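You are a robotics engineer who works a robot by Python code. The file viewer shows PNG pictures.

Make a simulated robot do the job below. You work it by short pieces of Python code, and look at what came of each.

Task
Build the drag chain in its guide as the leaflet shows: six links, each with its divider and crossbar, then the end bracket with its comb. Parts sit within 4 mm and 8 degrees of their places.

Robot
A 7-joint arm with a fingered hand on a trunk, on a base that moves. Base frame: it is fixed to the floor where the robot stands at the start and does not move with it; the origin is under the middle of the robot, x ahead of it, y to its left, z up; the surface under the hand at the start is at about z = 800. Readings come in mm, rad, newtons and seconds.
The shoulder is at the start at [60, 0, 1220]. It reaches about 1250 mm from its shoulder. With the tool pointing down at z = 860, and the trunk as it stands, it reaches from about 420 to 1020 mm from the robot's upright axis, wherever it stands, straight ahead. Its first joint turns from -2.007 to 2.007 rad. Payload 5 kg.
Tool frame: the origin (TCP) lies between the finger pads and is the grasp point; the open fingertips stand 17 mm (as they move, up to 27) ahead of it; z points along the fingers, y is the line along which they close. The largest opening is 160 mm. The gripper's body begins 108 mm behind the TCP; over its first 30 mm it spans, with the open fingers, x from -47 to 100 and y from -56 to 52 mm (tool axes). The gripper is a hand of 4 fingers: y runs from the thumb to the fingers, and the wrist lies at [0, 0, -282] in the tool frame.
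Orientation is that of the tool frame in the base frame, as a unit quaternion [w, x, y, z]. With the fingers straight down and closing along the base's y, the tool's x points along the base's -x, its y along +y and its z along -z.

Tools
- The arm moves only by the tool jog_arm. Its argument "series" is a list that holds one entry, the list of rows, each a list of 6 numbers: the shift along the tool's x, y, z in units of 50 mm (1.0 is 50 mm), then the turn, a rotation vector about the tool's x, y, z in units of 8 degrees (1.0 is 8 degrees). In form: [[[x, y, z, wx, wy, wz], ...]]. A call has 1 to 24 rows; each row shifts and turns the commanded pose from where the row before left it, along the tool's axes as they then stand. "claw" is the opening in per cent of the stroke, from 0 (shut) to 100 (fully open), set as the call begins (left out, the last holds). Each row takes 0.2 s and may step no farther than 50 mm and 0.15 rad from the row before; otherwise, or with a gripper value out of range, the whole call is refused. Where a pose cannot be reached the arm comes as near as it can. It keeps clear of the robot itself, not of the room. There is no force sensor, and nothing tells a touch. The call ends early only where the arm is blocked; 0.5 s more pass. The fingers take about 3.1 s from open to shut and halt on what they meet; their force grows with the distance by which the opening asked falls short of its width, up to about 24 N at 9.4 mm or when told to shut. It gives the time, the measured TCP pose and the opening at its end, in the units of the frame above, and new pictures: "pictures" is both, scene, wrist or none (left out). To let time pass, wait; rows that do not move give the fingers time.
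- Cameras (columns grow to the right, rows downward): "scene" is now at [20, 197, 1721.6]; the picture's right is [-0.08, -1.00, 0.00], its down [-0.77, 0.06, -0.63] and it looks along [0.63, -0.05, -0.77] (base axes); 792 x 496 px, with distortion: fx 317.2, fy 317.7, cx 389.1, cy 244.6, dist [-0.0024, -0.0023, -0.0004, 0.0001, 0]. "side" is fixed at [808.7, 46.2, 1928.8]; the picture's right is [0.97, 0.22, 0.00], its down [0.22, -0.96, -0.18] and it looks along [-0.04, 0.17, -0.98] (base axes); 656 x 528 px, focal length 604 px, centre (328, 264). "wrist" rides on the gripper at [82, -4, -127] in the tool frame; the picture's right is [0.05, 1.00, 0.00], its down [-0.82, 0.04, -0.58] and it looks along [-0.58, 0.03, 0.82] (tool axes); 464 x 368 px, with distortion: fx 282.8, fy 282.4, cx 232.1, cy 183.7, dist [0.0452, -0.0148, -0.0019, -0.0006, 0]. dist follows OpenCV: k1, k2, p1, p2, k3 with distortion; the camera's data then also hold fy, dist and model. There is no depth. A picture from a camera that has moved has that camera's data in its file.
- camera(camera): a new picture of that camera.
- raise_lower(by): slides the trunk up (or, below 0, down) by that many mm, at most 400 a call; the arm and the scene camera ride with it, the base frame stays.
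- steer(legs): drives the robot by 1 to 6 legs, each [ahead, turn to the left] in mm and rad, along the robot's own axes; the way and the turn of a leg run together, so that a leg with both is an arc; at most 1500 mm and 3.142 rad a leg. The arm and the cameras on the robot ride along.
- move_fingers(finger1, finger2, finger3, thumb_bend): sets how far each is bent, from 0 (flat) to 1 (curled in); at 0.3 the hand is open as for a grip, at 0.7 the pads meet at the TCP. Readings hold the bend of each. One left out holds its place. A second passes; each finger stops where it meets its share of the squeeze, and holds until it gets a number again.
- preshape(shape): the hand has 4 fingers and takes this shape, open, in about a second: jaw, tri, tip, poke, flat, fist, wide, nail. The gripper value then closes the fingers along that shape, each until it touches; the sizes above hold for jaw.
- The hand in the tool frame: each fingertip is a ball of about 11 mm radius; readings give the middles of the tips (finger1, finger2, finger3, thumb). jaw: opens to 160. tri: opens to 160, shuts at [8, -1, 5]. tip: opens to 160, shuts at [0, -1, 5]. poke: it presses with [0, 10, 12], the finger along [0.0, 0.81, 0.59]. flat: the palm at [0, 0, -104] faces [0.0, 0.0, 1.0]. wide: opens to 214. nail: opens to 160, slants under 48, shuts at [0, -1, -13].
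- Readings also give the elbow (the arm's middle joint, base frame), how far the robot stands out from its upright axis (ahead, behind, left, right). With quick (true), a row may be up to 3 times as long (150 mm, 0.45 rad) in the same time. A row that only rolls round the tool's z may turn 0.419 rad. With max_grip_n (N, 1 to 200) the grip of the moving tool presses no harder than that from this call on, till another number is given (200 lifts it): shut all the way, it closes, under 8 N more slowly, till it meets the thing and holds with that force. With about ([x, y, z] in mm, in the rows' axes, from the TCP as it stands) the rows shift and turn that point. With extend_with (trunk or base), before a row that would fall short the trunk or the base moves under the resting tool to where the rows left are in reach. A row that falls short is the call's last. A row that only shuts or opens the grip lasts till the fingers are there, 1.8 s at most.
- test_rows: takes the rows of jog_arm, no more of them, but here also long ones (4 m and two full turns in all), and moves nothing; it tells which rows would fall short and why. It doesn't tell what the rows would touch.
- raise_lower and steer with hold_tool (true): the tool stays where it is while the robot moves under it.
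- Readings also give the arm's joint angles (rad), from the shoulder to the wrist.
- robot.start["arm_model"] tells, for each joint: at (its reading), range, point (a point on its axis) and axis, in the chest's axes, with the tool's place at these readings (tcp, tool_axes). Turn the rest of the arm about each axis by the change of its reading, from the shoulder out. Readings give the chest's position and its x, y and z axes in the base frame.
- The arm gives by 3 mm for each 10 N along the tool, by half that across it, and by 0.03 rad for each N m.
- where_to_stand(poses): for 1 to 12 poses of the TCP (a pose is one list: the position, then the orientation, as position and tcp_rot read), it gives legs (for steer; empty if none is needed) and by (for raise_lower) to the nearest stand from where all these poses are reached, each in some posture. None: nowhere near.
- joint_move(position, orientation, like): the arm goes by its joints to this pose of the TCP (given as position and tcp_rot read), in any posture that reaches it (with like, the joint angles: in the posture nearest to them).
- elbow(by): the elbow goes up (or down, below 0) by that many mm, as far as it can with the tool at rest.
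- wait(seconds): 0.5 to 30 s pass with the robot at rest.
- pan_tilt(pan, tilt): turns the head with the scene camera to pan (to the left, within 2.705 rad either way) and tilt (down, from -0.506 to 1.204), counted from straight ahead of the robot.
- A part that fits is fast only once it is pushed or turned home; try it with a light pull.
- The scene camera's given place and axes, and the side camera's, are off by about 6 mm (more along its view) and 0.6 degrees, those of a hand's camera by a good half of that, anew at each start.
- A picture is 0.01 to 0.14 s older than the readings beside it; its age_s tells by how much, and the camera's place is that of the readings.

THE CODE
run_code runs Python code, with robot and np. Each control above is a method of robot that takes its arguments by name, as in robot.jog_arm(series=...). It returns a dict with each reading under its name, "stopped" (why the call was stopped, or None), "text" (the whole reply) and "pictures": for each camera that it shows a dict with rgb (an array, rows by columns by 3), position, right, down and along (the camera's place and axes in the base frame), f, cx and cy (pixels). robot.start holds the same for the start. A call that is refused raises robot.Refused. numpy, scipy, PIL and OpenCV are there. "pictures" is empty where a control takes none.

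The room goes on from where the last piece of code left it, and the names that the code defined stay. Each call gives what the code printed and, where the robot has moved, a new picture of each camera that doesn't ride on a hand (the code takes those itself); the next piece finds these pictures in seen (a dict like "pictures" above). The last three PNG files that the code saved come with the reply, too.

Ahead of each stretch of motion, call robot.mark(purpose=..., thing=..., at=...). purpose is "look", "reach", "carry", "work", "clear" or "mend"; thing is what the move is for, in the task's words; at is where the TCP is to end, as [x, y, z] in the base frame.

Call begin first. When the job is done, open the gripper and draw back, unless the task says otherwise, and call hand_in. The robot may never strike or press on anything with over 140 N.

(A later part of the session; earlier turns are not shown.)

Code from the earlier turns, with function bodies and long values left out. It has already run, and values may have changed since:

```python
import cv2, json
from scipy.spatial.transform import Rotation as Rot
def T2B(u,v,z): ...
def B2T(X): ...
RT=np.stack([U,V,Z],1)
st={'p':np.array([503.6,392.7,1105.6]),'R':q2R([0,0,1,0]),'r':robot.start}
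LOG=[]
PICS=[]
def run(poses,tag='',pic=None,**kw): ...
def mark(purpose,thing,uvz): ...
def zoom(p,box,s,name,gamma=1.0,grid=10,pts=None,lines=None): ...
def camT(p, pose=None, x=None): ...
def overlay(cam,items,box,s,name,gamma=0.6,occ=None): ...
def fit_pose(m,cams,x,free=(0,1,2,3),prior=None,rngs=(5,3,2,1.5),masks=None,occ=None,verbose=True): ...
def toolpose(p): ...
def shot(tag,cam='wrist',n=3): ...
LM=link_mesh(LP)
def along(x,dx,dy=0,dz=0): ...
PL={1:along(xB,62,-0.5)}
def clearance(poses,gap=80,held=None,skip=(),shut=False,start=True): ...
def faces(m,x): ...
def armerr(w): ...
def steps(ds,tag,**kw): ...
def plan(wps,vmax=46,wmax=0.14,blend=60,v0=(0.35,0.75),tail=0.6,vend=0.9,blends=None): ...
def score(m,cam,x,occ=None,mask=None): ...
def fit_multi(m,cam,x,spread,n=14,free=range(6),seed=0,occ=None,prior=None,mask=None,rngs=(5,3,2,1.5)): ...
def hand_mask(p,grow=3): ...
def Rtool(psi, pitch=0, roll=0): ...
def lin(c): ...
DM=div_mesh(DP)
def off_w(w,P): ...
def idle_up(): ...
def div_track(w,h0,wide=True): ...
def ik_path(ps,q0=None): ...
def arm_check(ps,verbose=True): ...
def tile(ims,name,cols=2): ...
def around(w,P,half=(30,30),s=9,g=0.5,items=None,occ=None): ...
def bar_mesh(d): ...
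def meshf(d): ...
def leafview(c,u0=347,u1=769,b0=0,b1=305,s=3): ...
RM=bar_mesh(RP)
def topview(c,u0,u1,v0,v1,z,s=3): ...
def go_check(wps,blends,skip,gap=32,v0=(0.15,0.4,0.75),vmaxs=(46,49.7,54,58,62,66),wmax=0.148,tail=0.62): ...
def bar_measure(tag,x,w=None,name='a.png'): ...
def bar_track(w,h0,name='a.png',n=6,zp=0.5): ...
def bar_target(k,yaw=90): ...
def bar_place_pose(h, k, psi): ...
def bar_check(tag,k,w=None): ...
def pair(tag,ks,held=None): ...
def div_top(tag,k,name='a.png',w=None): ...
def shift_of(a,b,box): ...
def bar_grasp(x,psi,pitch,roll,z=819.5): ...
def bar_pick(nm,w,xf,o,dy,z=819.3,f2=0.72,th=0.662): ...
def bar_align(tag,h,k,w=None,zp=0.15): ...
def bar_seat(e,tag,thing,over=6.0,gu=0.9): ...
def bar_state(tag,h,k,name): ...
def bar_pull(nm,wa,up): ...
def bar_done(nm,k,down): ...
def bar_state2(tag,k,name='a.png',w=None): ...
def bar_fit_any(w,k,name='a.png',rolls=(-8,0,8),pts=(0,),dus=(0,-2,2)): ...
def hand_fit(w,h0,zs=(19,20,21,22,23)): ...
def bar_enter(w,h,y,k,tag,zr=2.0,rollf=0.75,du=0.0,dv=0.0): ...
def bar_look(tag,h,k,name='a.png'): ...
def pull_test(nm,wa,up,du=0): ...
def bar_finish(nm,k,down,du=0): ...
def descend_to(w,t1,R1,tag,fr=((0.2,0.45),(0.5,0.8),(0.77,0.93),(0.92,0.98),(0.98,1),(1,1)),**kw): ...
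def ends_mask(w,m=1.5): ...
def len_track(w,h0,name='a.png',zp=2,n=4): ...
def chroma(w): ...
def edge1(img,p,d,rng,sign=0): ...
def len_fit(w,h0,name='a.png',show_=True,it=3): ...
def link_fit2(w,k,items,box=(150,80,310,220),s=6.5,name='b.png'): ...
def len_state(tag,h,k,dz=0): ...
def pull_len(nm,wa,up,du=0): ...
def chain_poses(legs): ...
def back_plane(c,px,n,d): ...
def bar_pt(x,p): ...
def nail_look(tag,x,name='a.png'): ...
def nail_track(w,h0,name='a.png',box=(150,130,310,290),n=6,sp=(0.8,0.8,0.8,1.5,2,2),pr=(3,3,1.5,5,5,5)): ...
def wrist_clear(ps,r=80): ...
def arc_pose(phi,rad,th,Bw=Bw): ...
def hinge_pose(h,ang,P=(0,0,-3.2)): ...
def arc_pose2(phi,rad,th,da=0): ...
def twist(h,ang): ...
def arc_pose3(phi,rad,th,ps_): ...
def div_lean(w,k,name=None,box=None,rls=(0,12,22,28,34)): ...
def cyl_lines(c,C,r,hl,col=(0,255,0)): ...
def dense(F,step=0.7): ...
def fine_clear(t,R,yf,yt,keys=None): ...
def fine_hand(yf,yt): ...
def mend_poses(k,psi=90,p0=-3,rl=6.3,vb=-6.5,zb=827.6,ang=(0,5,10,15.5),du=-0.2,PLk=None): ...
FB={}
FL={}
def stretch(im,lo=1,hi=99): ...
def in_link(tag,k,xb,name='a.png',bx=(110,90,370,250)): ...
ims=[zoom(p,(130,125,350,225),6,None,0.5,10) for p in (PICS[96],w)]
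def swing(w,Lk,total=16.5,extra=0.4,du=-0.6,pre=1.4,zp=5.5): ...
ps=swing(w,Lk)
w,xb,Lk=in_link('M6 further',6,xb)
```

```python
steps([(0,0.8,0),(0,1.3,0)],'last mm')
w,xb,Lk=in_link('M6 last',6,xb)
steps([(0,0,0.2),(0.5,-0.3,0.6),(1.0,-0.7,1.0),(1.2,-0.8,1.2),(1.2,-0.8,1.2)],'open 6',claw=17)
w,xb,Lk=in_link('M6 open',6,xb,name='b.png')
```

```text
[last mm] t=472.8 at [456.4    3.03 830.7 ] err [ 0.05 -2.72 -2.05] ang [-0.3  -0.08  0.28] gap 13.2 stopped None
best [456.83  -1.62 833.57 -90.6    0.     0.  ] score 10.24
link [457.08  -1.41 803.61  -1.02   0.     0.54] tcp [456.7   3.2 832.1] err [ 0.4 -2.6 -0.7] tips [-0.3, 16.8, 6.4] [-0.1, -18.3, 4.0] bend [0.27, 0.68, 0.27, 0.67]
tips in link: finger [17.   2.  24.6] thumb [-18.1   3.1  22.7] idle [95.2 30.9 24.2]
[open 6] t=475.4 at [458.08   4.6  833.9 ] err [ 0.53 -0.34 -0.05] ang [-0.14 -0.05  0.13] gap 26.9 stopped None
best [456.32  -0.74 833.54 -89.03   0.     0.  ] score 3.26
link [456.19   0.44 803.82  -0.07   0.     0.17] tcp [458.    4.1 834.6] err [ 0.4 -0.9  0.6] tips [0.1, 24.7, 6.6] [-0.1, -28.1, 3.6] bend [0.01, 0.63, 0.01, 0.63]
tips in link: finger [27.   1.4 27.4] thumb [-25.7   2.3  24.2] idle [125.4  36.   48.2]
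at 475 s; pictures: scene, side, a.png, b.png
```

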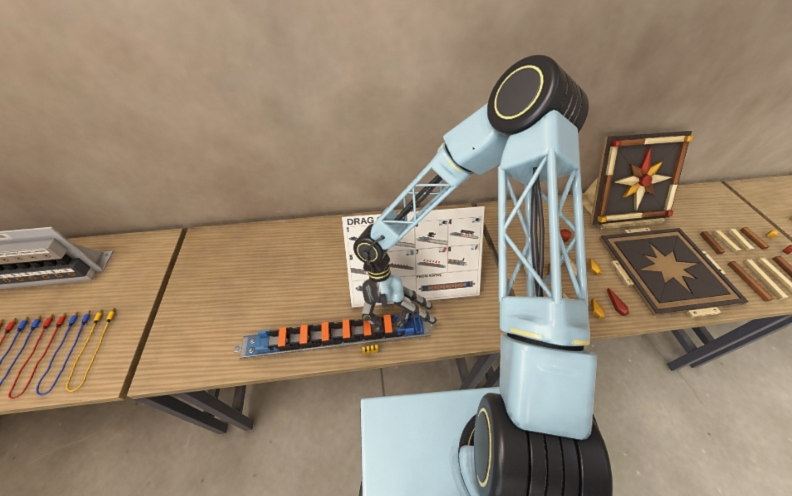

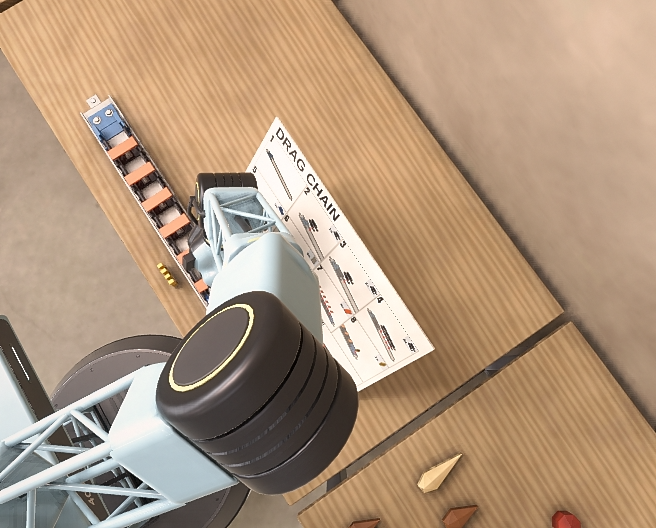

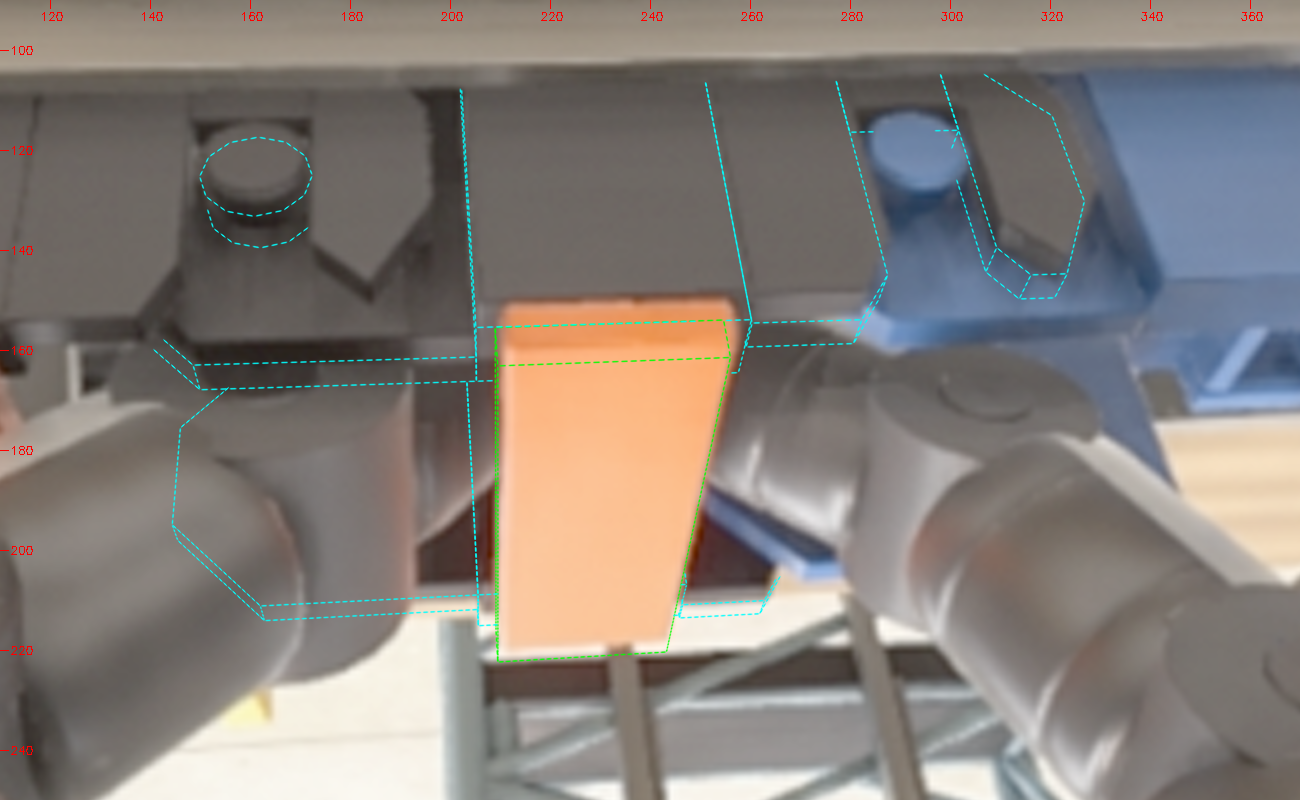

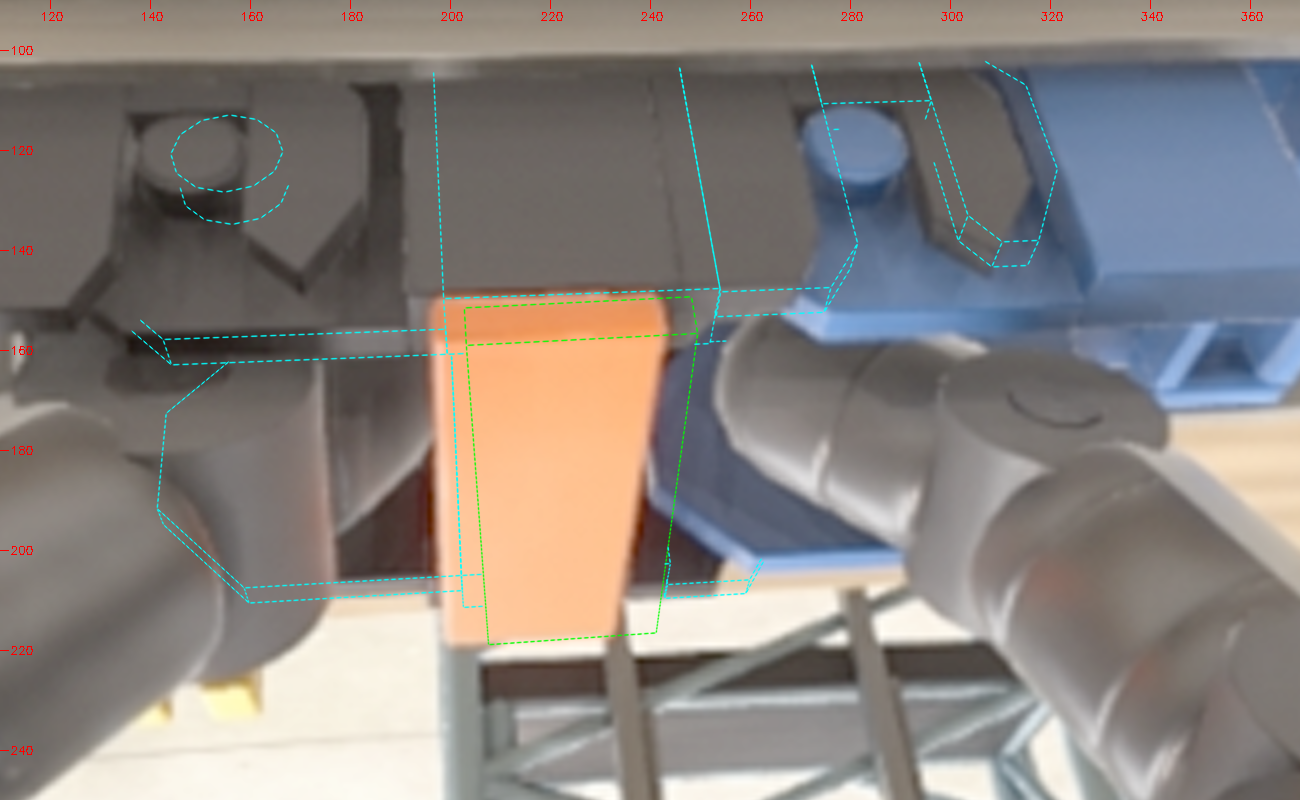

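```python
w,xb,Lk=in_link('M6 open',6,np.array([453.0,0.8,833.6,-90,0,0]),name='b.png')
t,R=toolpose(w);t=B2T(t)-(Lk[:3]-PL[6][:3]);ft=w['r']['fingertips'];print(t,fine_clear(t,R,ft[1][1],ft[3][1]))
for d in([-0.8,-1.8,0.3],[-3,-3,1.5],[-4.2,-3,5],[-4.5,-3,12],[-4.5,-3,20],[-4.5,-3,28]): print(d,fine_clear(t+d,R,24.5,-27))
zoom(w,(0,60,464,260),3,'a.png',0.55,20);
```

```text
best [452.17   1.47 834.6  -91.25   0.     0.  ] score 9.60
link [452.57   1.41 804.36  -0.69   0.     0.55] tcp [458.    4.1 834.6] err [ 0.4 -0.9  0.6] tips [0.1, 24.7, 6.6] [-0.1, -28.1, 3.6] bend [0.01, 0.63, 0.01, 0.63]
tips in link: finger [30.7  0.4 26.9] thumb [-22.1   1.3  23.7] idle [129.1  35.1  47.7]
[458.62  -0.65 833.12] {'thumb': '-0.3 link6', 'tj': '0.1 link6', 'finger': '7.4 bracket', 'fj': '6.7 bracket', 'idle': '32.8 bracket'}
[-0.8, -1.8, 0.3] {'thumb': '1.4 link6', 'tj': '1.8 link6', 'finger': '6.6 bracket', 'fj': '8.5 bracket', 'idle': '32.3 bracket'}
[-3, -3, 1.5] {'thumb': '3.0 bar5', 'tj': '3.0 link6', 'finger': '5.4 bracket', 'fj': '10.1 bracket', 'idle': '32.0 bracket'}
[-4.2, -3, 5] {'thumb': '4.4 bar6', 'tj': '4.1 link6', 'finger': '5.4 bracket', 'fj': '11.5 bracket', 'idle': '34.5 bracket'}
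[-4.5, -3, 12] {'thumb': '2.9 bar6', 'tj': '6.3 link6', 'finger': '5.6 bar6', 'fj': '15.5 bracket', 'idle': '39.6 bracket'}
[-4.5, -3, 20] {'thumb': '3.2 bar6', 'tj': '12.4 bar5', 'finger': '7.1 bar6', 'fj': '22.0 bracket', 'idle': '45.3 bracket'}
[-4.5, -3, 28] {'thumb': '6.5 bar6', 'tj': '19.3 bar5', 'finger': '11.6 bar6', 'fj': '29.2 bracket', 'idle': '51.2 bracket'}
at 475 s; pictures: b.png, a.png
```

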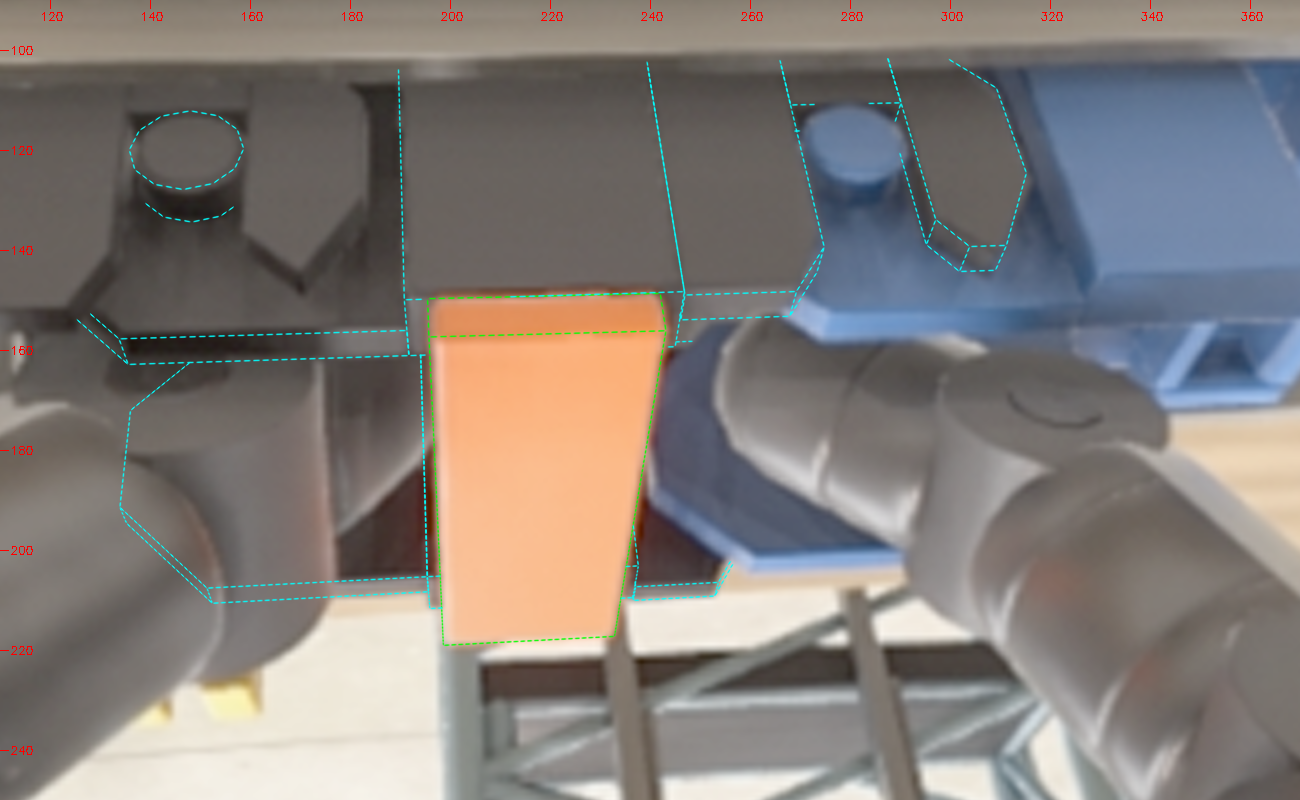

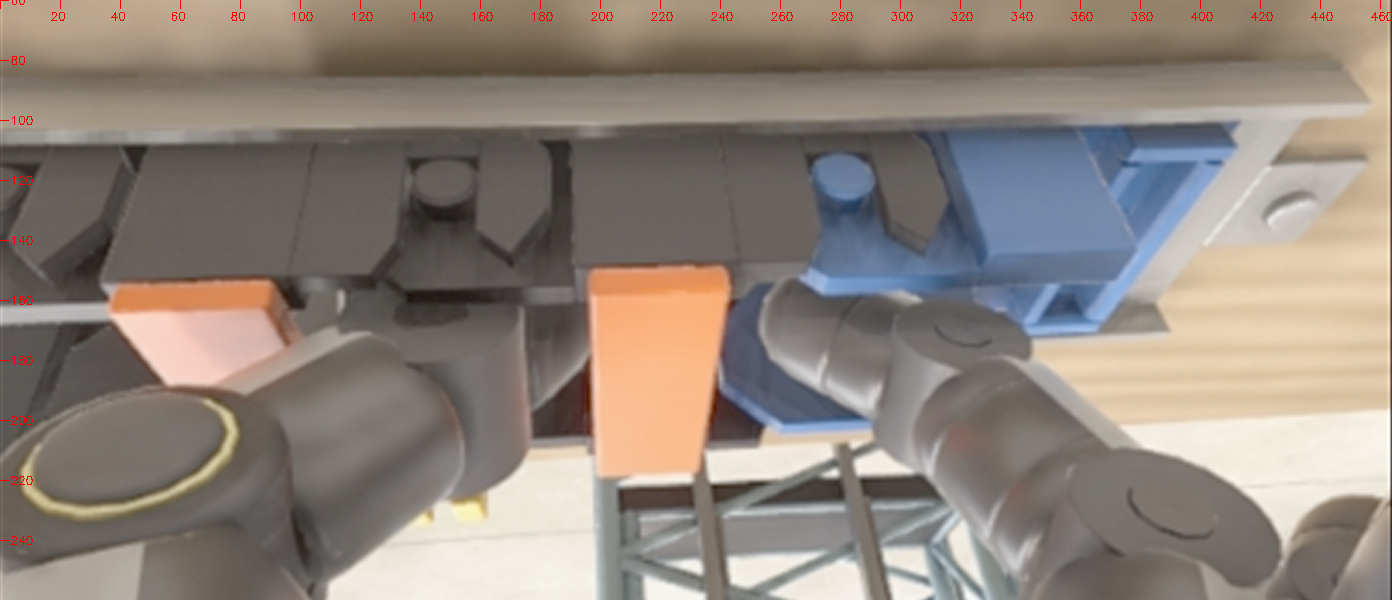

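```python
for i,e in enumerate(LOG):
    if 'idle' in e['tag'] or 'tuck' in e['tag']:
        for j in(i-1,i,i+1): r_=LOG[j]['r'];print(LOG[j]['tag'],r_['time'],r_['bend'],r_['fingertips'][1],r_['fingertips'][3])
        print()
L5=np.array([391.0,0.0,803.6,0,0,0])
mp,piv=mend_poses(5,psi=87.5,p0=-4,rl=7.5,vb=-7.6,zb=829.0,du=1.3,PLk=L5)
p0=B2T(st['p']);R0=st['R'].copy();hov=mp[0][0]+[0,1.5,34]
up=[(T2B(*(p0+d)),R0) for d in([-0.3,-1.9,0.3],[-2.6,-3.2,1.5],[-4.2,-3.3,5.5],[-4.6,-3.3,13],[-4.6,-3.3,24])]
sv=(st['p'],st['R']);st['p'],st['R']=up[-1]
ps=plan([(p0+[-4.8,-3.5,38],Rtool(87.5,-18,6.3)),(hov+[6,0,7],Rtool(87.5,-6,7.3)),(hov,mp[0][1])],vmax=20,wmax=0.08,blends=[9,6],v0=(0.55,0.8),tail=0.6);st['p'],st['R']=sv
ps=up+ps
print(len(ps),clearance(ps,gap=27,skip=('chain',)));arm_check(ps)
off=np.array([-0.6,3.5,1.0])
print([min(float(v.split()[0]) for v in fine_clear(B2T(p)-off,R,24.5,-26.5).values()) for p,R in ps])
mark('mend','divider of link 5',mp[0][0])
run(ps,'to link 5')
w=shot('M5b hover');print(w['r']['fingertips'],armerr(w))
zoom(w,(0,40,464,240),3.3,'a.png',0.55,grid=20);
```

```text
L2 grip 75.4 [0.21, 0.52, 0.3, 0.66] [-0.1, 44.7, 10.9] [-0.2, -28.0, 8.3]
tuck 76.4 [0.3, 0.52, 0.37, 0.66] [-0.1, 44.7, 10.9] [-0.6, -29.5, 7.7]
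L2 carry 80.4 [0.31, 0.52, 0.38, 0.66] [-0.1, 44.7, 10.9] [-0.6, -28.8, 9.4]

D2 grip 172.4 [0.12, 0.68, 0.11, 0.66] [0.3, 16.1, 4.2] [0.2, -20.0, 4.2]
idle up 173.3 [0.07, 0.68, 0.06, 0.66] [0.3, 16.1, 4.2] [0.1, -18.8, 3.9]
D2 carry 178.4 [0.06, 0.68, 0.05, 0.66] [0.3, 16.1, 4.2] [0.1, -18.8, 3.9]

D6 grip 191.4 [0.12, 0.68, 0.1, 0.66] [0.2, 16.3, 5.0] [0.1, -20.0, 3.9]
idle up 192.3 [0.07, 0.68, 0.1, 0.66] [0.2, 16.3, 5.0] [0.1, -20.0, 3.9]
D6 carry 197.4 [0.07, 0.68, 0.1, 0.66] [0.2, 16.3, 5.0] [0.4, -18.9, 4.1]

D5 grip 209.1 [0.13, 0.68, 0.14, 0.66] [0.0, 16.3, 5.8] [-0.4, -20.1, 4.0]
idle up 210.1 [0.1, 0.68, 0.1, 0.66] [0.0, 16.3, 5.8] [-0.4, -20.1, 4.0]
D5 carry 215.4 [0.09, 0.68, 0.1, 0.66] [0.0, 16.3, 5.8] [-0.4, -20.1, 4.0]

D1 grip 226.1 [0.05, 0.68, 0.07, 0.66] [-0.3, 16.8, 5.1] [0.0, -19.3, 4.5]
idle up 227.0 [0.02, 0.67, 0.03, 0.67] [0.4, 15.9, 6.1] [0.3, -19.1, 3.6]
D1 carry 231.7 [0.01, 0.67, 0.03, 0.67] [0.4, 15.9, 6.1] [0.3, -19.1, 3.6]

D4 grip 243.6 [0.21, 0.67, 0.22, 0.66] [0.4, 15.5, 4.8] [-0.4, -18.7, 2.3]
idle up 244.5 [0.14, 0.67, 0.15, 0.66] [0.4, 15.5, 4.8] [-0.4, -18.7, 2.3]
D4 carry 249.5 [0.12, 0.67, 0.14, 0.66] [0.4, 15.5, 4.8] [-0.4, -18.7, 2.3]

13 {'leaflet': (5.2, 0, [84.0, -4.0, -135.0]), 'table': (14.2, 0, [0.0, -26.0, 4.0]), 'forearm': (75.3, 0, None), 'guide end': (24.1, 1, [30.0, 124.0, -14.0])}
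forearm (77.1, 0) end q [-0.02  0.79  0.66  2.29  2.07 -0.61 -0.01] margin [1.7  1.1  1.79 0.27 0.55 1.17 2.56] min|j6| 0.61 max step [0.07 0.04 0.03 0.03 0.06 0.05 0.11] elbow [ 584.   -7. 1549.]
[-0.3, 1.1, 2.6, 3.0, 4.5, 10.6, 14.7, 10.2, 11.1, 11.5, 10.2, 9.7, 9.6]
[to link 5] t=478.4 at [391.7   -5.07 868.4 ] err [ 0.04  0.66 -0.25] ang [-0.2  -0.08 -0.12] gap 25.6 stopped None
[[29.4, 124.8, -14.3], [0.1, 24.7, 6.6], [-30.5, 123.4, -13.4], [-0.4, -25.9, 5.5]] [ 0.58 -0.33  0.07]
at 478 s; pictures: scene, side, a.png
```

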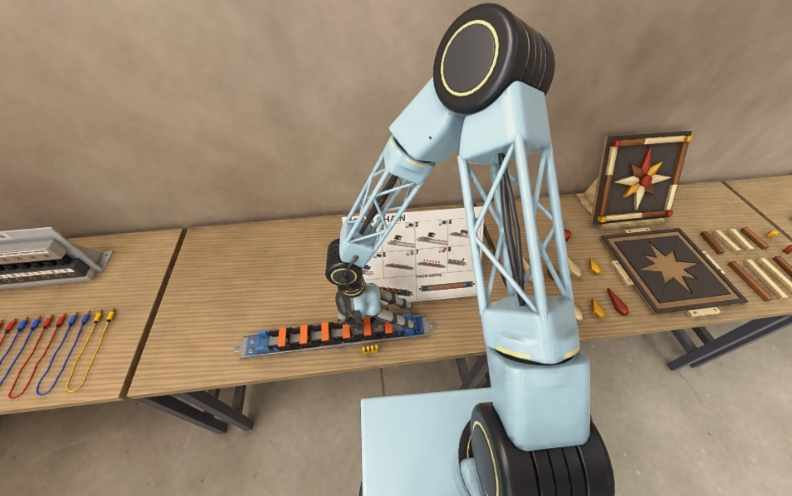

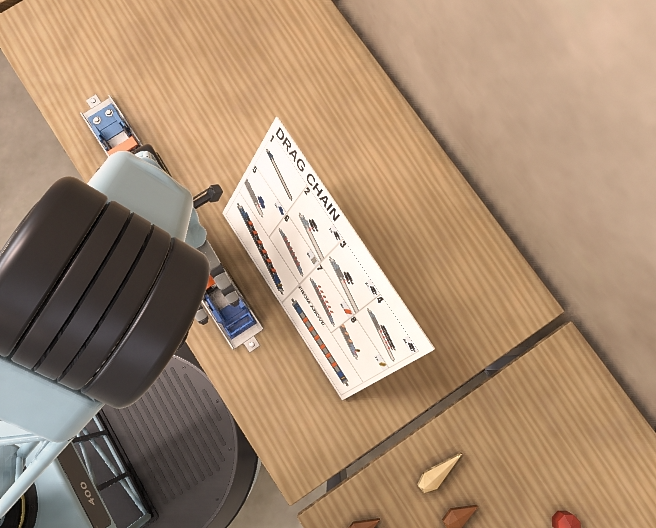

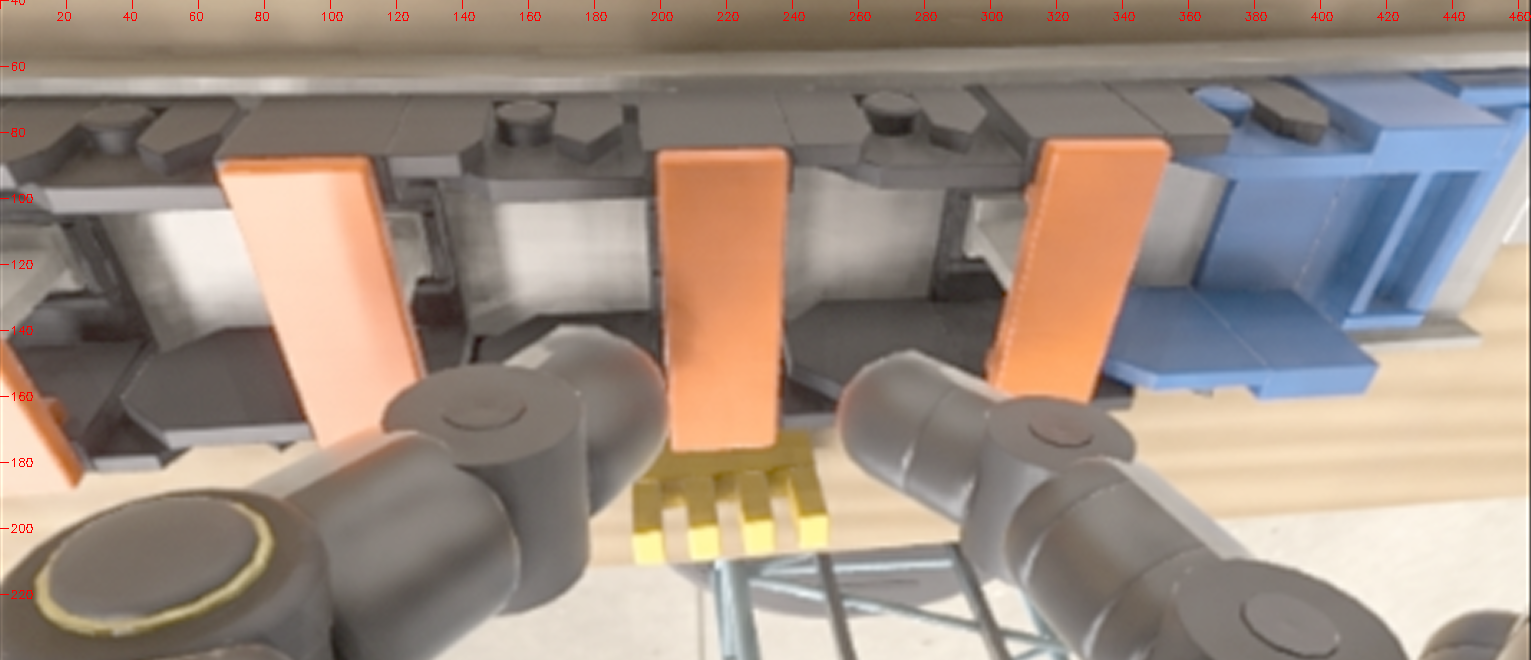

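```python
w5b=w;c=lin(camT(w));hm=hand_mask(w)
for k,x0 in((4,[328,-0.5,833,-90,0,0]),(5,[390,-0.3,833,90,0,0]),(6,[452.6,0,833,-90,0,0])):
    FB[k]=fit_multi(RM,c,np.array(x0,float),[1.2,0.8,0,0.5,0,0],free=(0,1,3),n=7,mask=hm,occ=faces(LM,np.array([x0[0],x0[1],803.5,0,0,0])),prior=[3,3,0.7,2,2,2],rngs=(2.5,1.5,1.2))
for k in(4,5,6):
    x0=np.r_[FB[k][:2],803.5,0,0,0]
    occ=np.vstack([faces(RM,FB[j]) for j in(4,5,6)]+[faces(LM,along(x0,d)) for d in(-62.3,62.3)])
    FL[k]=fit_multi(LM,c,x0,[0.7,0.5,0,0.3,0,0],n=5,free=(0,1,3),prior=[3,3,1,0.7,1,1],occ=occ,mask=hm,rngs=(2.5,1.5,1.2))
occ=np.vstack([faces(RM,FB[j]) for j in(4,5,6)]+[faces(LM,FL[k]) for k in FL])
ims=[]
for k,bx in((6,(275,85,330,145)),(4,(100,85,155,145))):
    best=[]
    for rl in(0,8,16,27):
        for du in(-1,0,1):
            x0=along(FL[k],du,0,4.6+6*np.sin(np.radians(rl)));x0[5]=rl
            y_=fit_pose(DM,[c],x0,free=(0,1,3,5),prior=[1.5,1.5,1,2,4,5],occ=occ,rngs=(2,1.5,1.2),masks=[hm],verbose=False);best.append((score(DM,c,y_,occ,hm),y_))
    best.sort(key=lambda a:-a[0])
    for s_,y_ in best[:3]: print(k,'%.2f'%s_,y_-FL[k])
    ims+=[zoom(w,bx,10,None,0.55,10),overlay(camT(w),[(DM,along(FL[k],0,0,4.6),(0,255,0))],bx,10,None,0.55,occ=occ)]
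tile(ims,'a.png',2)
```

```text
best [328.25  -0.6  833.   -89.73   0.     0.  ] score 8.06
best [390.36  -0.17 833.    89.7    0.     0.  ] score 9.07
best [452.69  -0.4  833.   -91.51   0.     0.  ] score 7.85
best [328.31   0.   803.5   -0.01   0.     0.  ] score 5.01
best [390.55   0.11 803.5    0.11   0.     0.  ] score 4.80
best [452.76  -0.01 803.5   -0.93   0.     0.  ] score 4.42
6 6.69 [-0.34 -0.23  4.6   1.29  0.   -1.17]
6 6.61 [-0.07 -0.25  4.6   1.44  0.   -0.47]
6 6.59 [-1.38 -0.54  4.6  -1.81  0.   -3.36]
4 5.49 [ 0.68 -0.6   4.6  -0.21  0.   -6.35]
4 5.42 [ 0.93  0.76  5.44 -1.6   0.    4.64]
4 5.35 [ 0.81  0.1   4.6  -0.21  0.    3.8 ]
at 478 s; pictures: a.png
```

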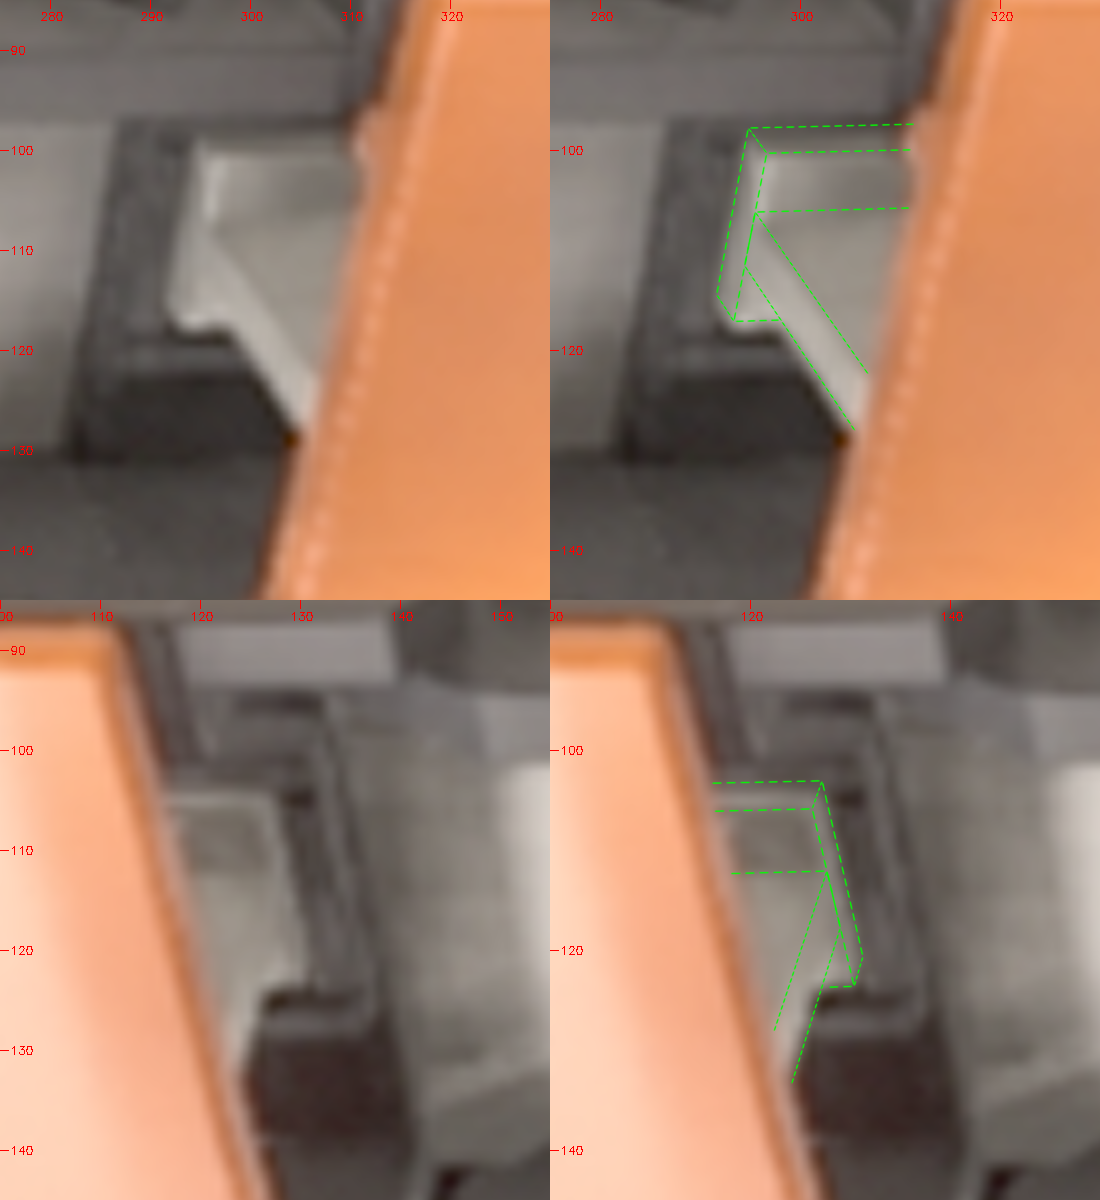

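```python
mp,piv=mend_poses(5,psi=87.5,p0=-4,rl=7.6,vb=-7.7,zb=829.3,du=1.3)
t,R=mp[0];Rt=RT.T@R
print('balls in link',t+Rt@[0,16.5,6]-PL[5][:3],t+Rt@[0,-20,4]-PL[5][:3])
for dz in(20,12,6,0): print(' open dz',dz,fine_clear(t+[0,0,dz],R,24.5,-25.7))
print(' shut',fine_clear(t,R,16.5,-20))
L5=np.array([390.45,0.0,803.4,0,0,0])
mp,piv=mend_poses(5,psi=87.5,p0=-4,rl=7.6,vb=-7.7,zb=829.3,du=1.3,PLk=L5)
mark('mend','divider of link 5',mp[0][0])
descend_to(w5b,mp[0][0],mp[0][1],'down 5',fr=((0.12,0.7),(0.36,1),(0.62,1),(0.83,1),(0.95,1),(1,1)))
w,xb,Lk=in_link('M5b around',5,FB[5])
```

```text
balls in link [17.78 -8.34 27.59] [-18.64  -6.94  24.75]
 open dz 20 {'thumb': '2.3 bar5', 'tj': '16.4 bar4', 'finger': '6.8 link6', 'fj': '21.6 bar6', 'idle': '32.5 bracket'}
 open dz 12 {'thumb': '1.2 link5', 'tj': '9.9 bar4', 'finger': '2.2 link6', 'fj': '14.0 bar6', 'idle': '24.5 bracket'}
 open dz 6 {'thumb': '1.2 link5', 'tj': '4.3 link5', 'finger': '1.3 link6', 'fj': '8.9 bar6', 'idle': '18.5 bracket'}
 open dz 0 {'thumb': '1.2 link5', 'tj': '0.8 link5', 'finger': '1.3 link6', 'fj': '3.9 bar6', 'idle': '12.5 bracket'}
 shut {'thumb': '0.9 bar5', 'tj': '0.6 link5', 'finger': '1.0 bar5', 'fj': '5.2 link6', 'idle': '12.5 bracket'}
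move [ -1.14  -1.27 -33.97] [ 0.22 -0.02  0.15]
[down 5] t=479.9 at [390.47  -8.14 836.2 ] err [-0.05 -1.15  1.53] ang [0.22 0.04 0.24] gap 25.6 stopped None
best [390.45  -0.07 833.54  90.18   0.     0.  ] score 9.63
link [390.55   0.45 803.64   0.76   0.     0.45] tcp [390.7  -8.  836.4] err [ 0.1 -1.   1.7] tips [0.1, 24.7, 6.6] [-0.2, -26.2, 3.6] bend [0.01, 0.63, 0.01, 0.64]
tips in link: finger [25.4 -9.5 29.4] thumb [-25.4  -8.1  25.8] idle [123.1  18.1  61.1]
at 480 s; pictures: scene, side, a.png
```

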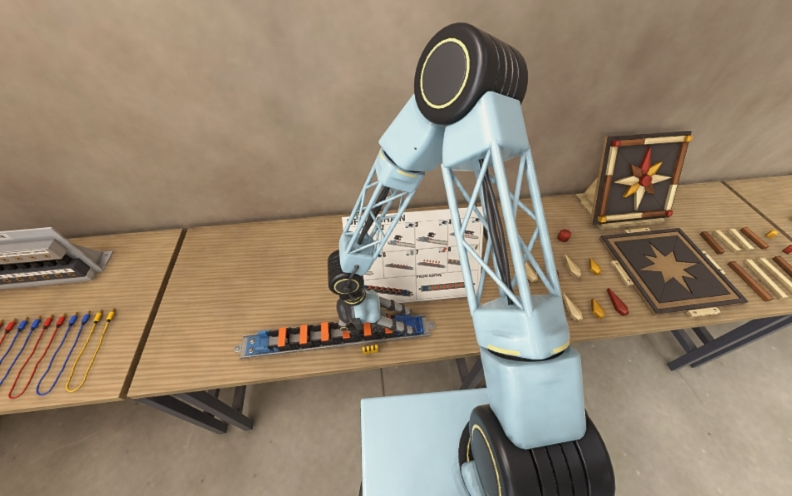

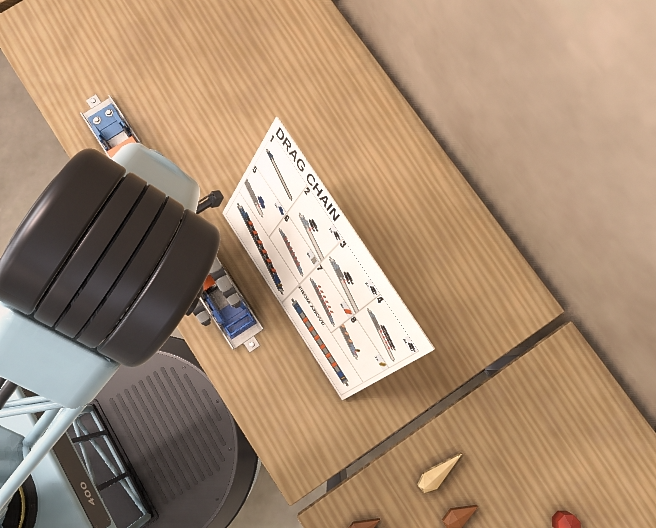

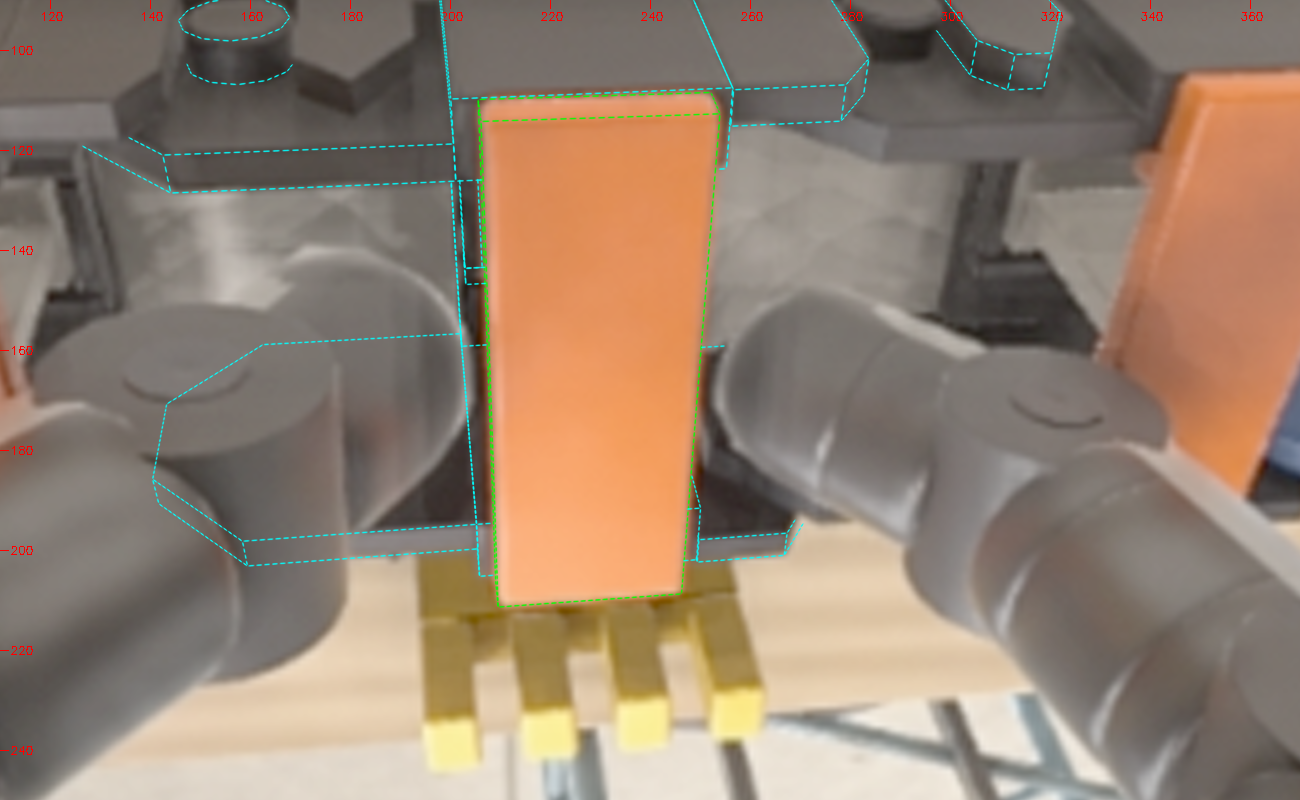

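```python
steps([(-0.2,1.2,0.1)],'ease')
w,xb,Lk=in_link('M5b ease',5,xb)
t,R=toolpose(w);th=B2T(t+R@np.array([0,-19,4.0]))-Lk[:3];print('thumb when shut',th)
if -7.9<th[1]<-6.0 and 23.8<th[2]<26.8:
    steps([(0,0,0)]*4,'pinch 5',claw=5,max_grip_n=8);print(st['r']['bend'],st['r']['fingertips'])
    idle_up()
    w,xb,Lk=in_link('M5b pinch',5,xb)
    ims=[zoom(p,(130,125,350,225),6,None,0.5,10) for p in (PICS[96],w)]
    for im in ims:
        for x in(160,170,300,310,320): cv2.line(im,(int((x-130)*6),150),(int((x-130)*6),330),(0,255,0),1)
    tile(ims,'b.png',1)
```

```text
[ease] t=480.4 at [390.34  -7.86 834.7 ] err [ 0.02 -2.06 -0.07] ang [0.11 0.08 0.23] gap 25.8 stopped None
best [390.07  -0.55 832.81  90.23   0.     0.  ] score 9.72
link [390.31  -0.31 802.79   0.98   0.     0.04] tcp [390.4  -7.8 835.2] err [ 0.1 -2.   0.4] tips [0.1, 24.7, 6.6] [-0.2, -26.2, 3.6] bend [0.01, 0.63, 0.01, 0.63]
tips in link: finger [25.5 -8.6 29. ] thumb [-25.4  -7.2  25.5] idle [123.2  19.2  60.6]
thumb when shut [-18.2   -7.23  25.99]
[pinch 5] t=482.3 at [391.11  -8.09 833.8 ] err [ 0.79 -2.3  -0.97] ang [ 0.24 -0.48  0.15] gap 13.4 stopped None
[0.18, 0.68, 0.19, 0.66] [[30.1, 105.7, -0.2], [-0.4, 15.3, 6.4], [-30.3, 101.6, 2.2], [-0.2, -18.6, 4.1]]
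[idle up] t=483.2 at [390.88  -6.53 834.8 ] err [ 0.55 -0.73  0.03] ang [ 0.07 -0.28  0.24] gap 123.5 stopped None
[0.1, 0.68, 0.17, 0.66] [[30.2, 115.4, -6.5], [-0.4, 15.3, 6.4], [-29.8, 105.0, 0.1], [-0.2, -18.6, 4.1]]
best [391.67  -1.06 833.42  89.71   0.     0.  ] score 9.35
link [392.    -0.95 803.31   0.35   0.    -0.14] tcp [391.   -7.4 834.2] err [ 0.7 -1.6 -0.6] tips [-0.4, 15.3, 6.4] [-0.2, -18.6, 4.1] bend [0.1, 0.68, 0.17, 0.66]
tips in link: finger [15.  -7.7 26.7] thumb [-18.9  -6.4  24.4] idle [113.6  20.6  50.8]
at 483 s; pictures: scene, side, a.png, b.png
```

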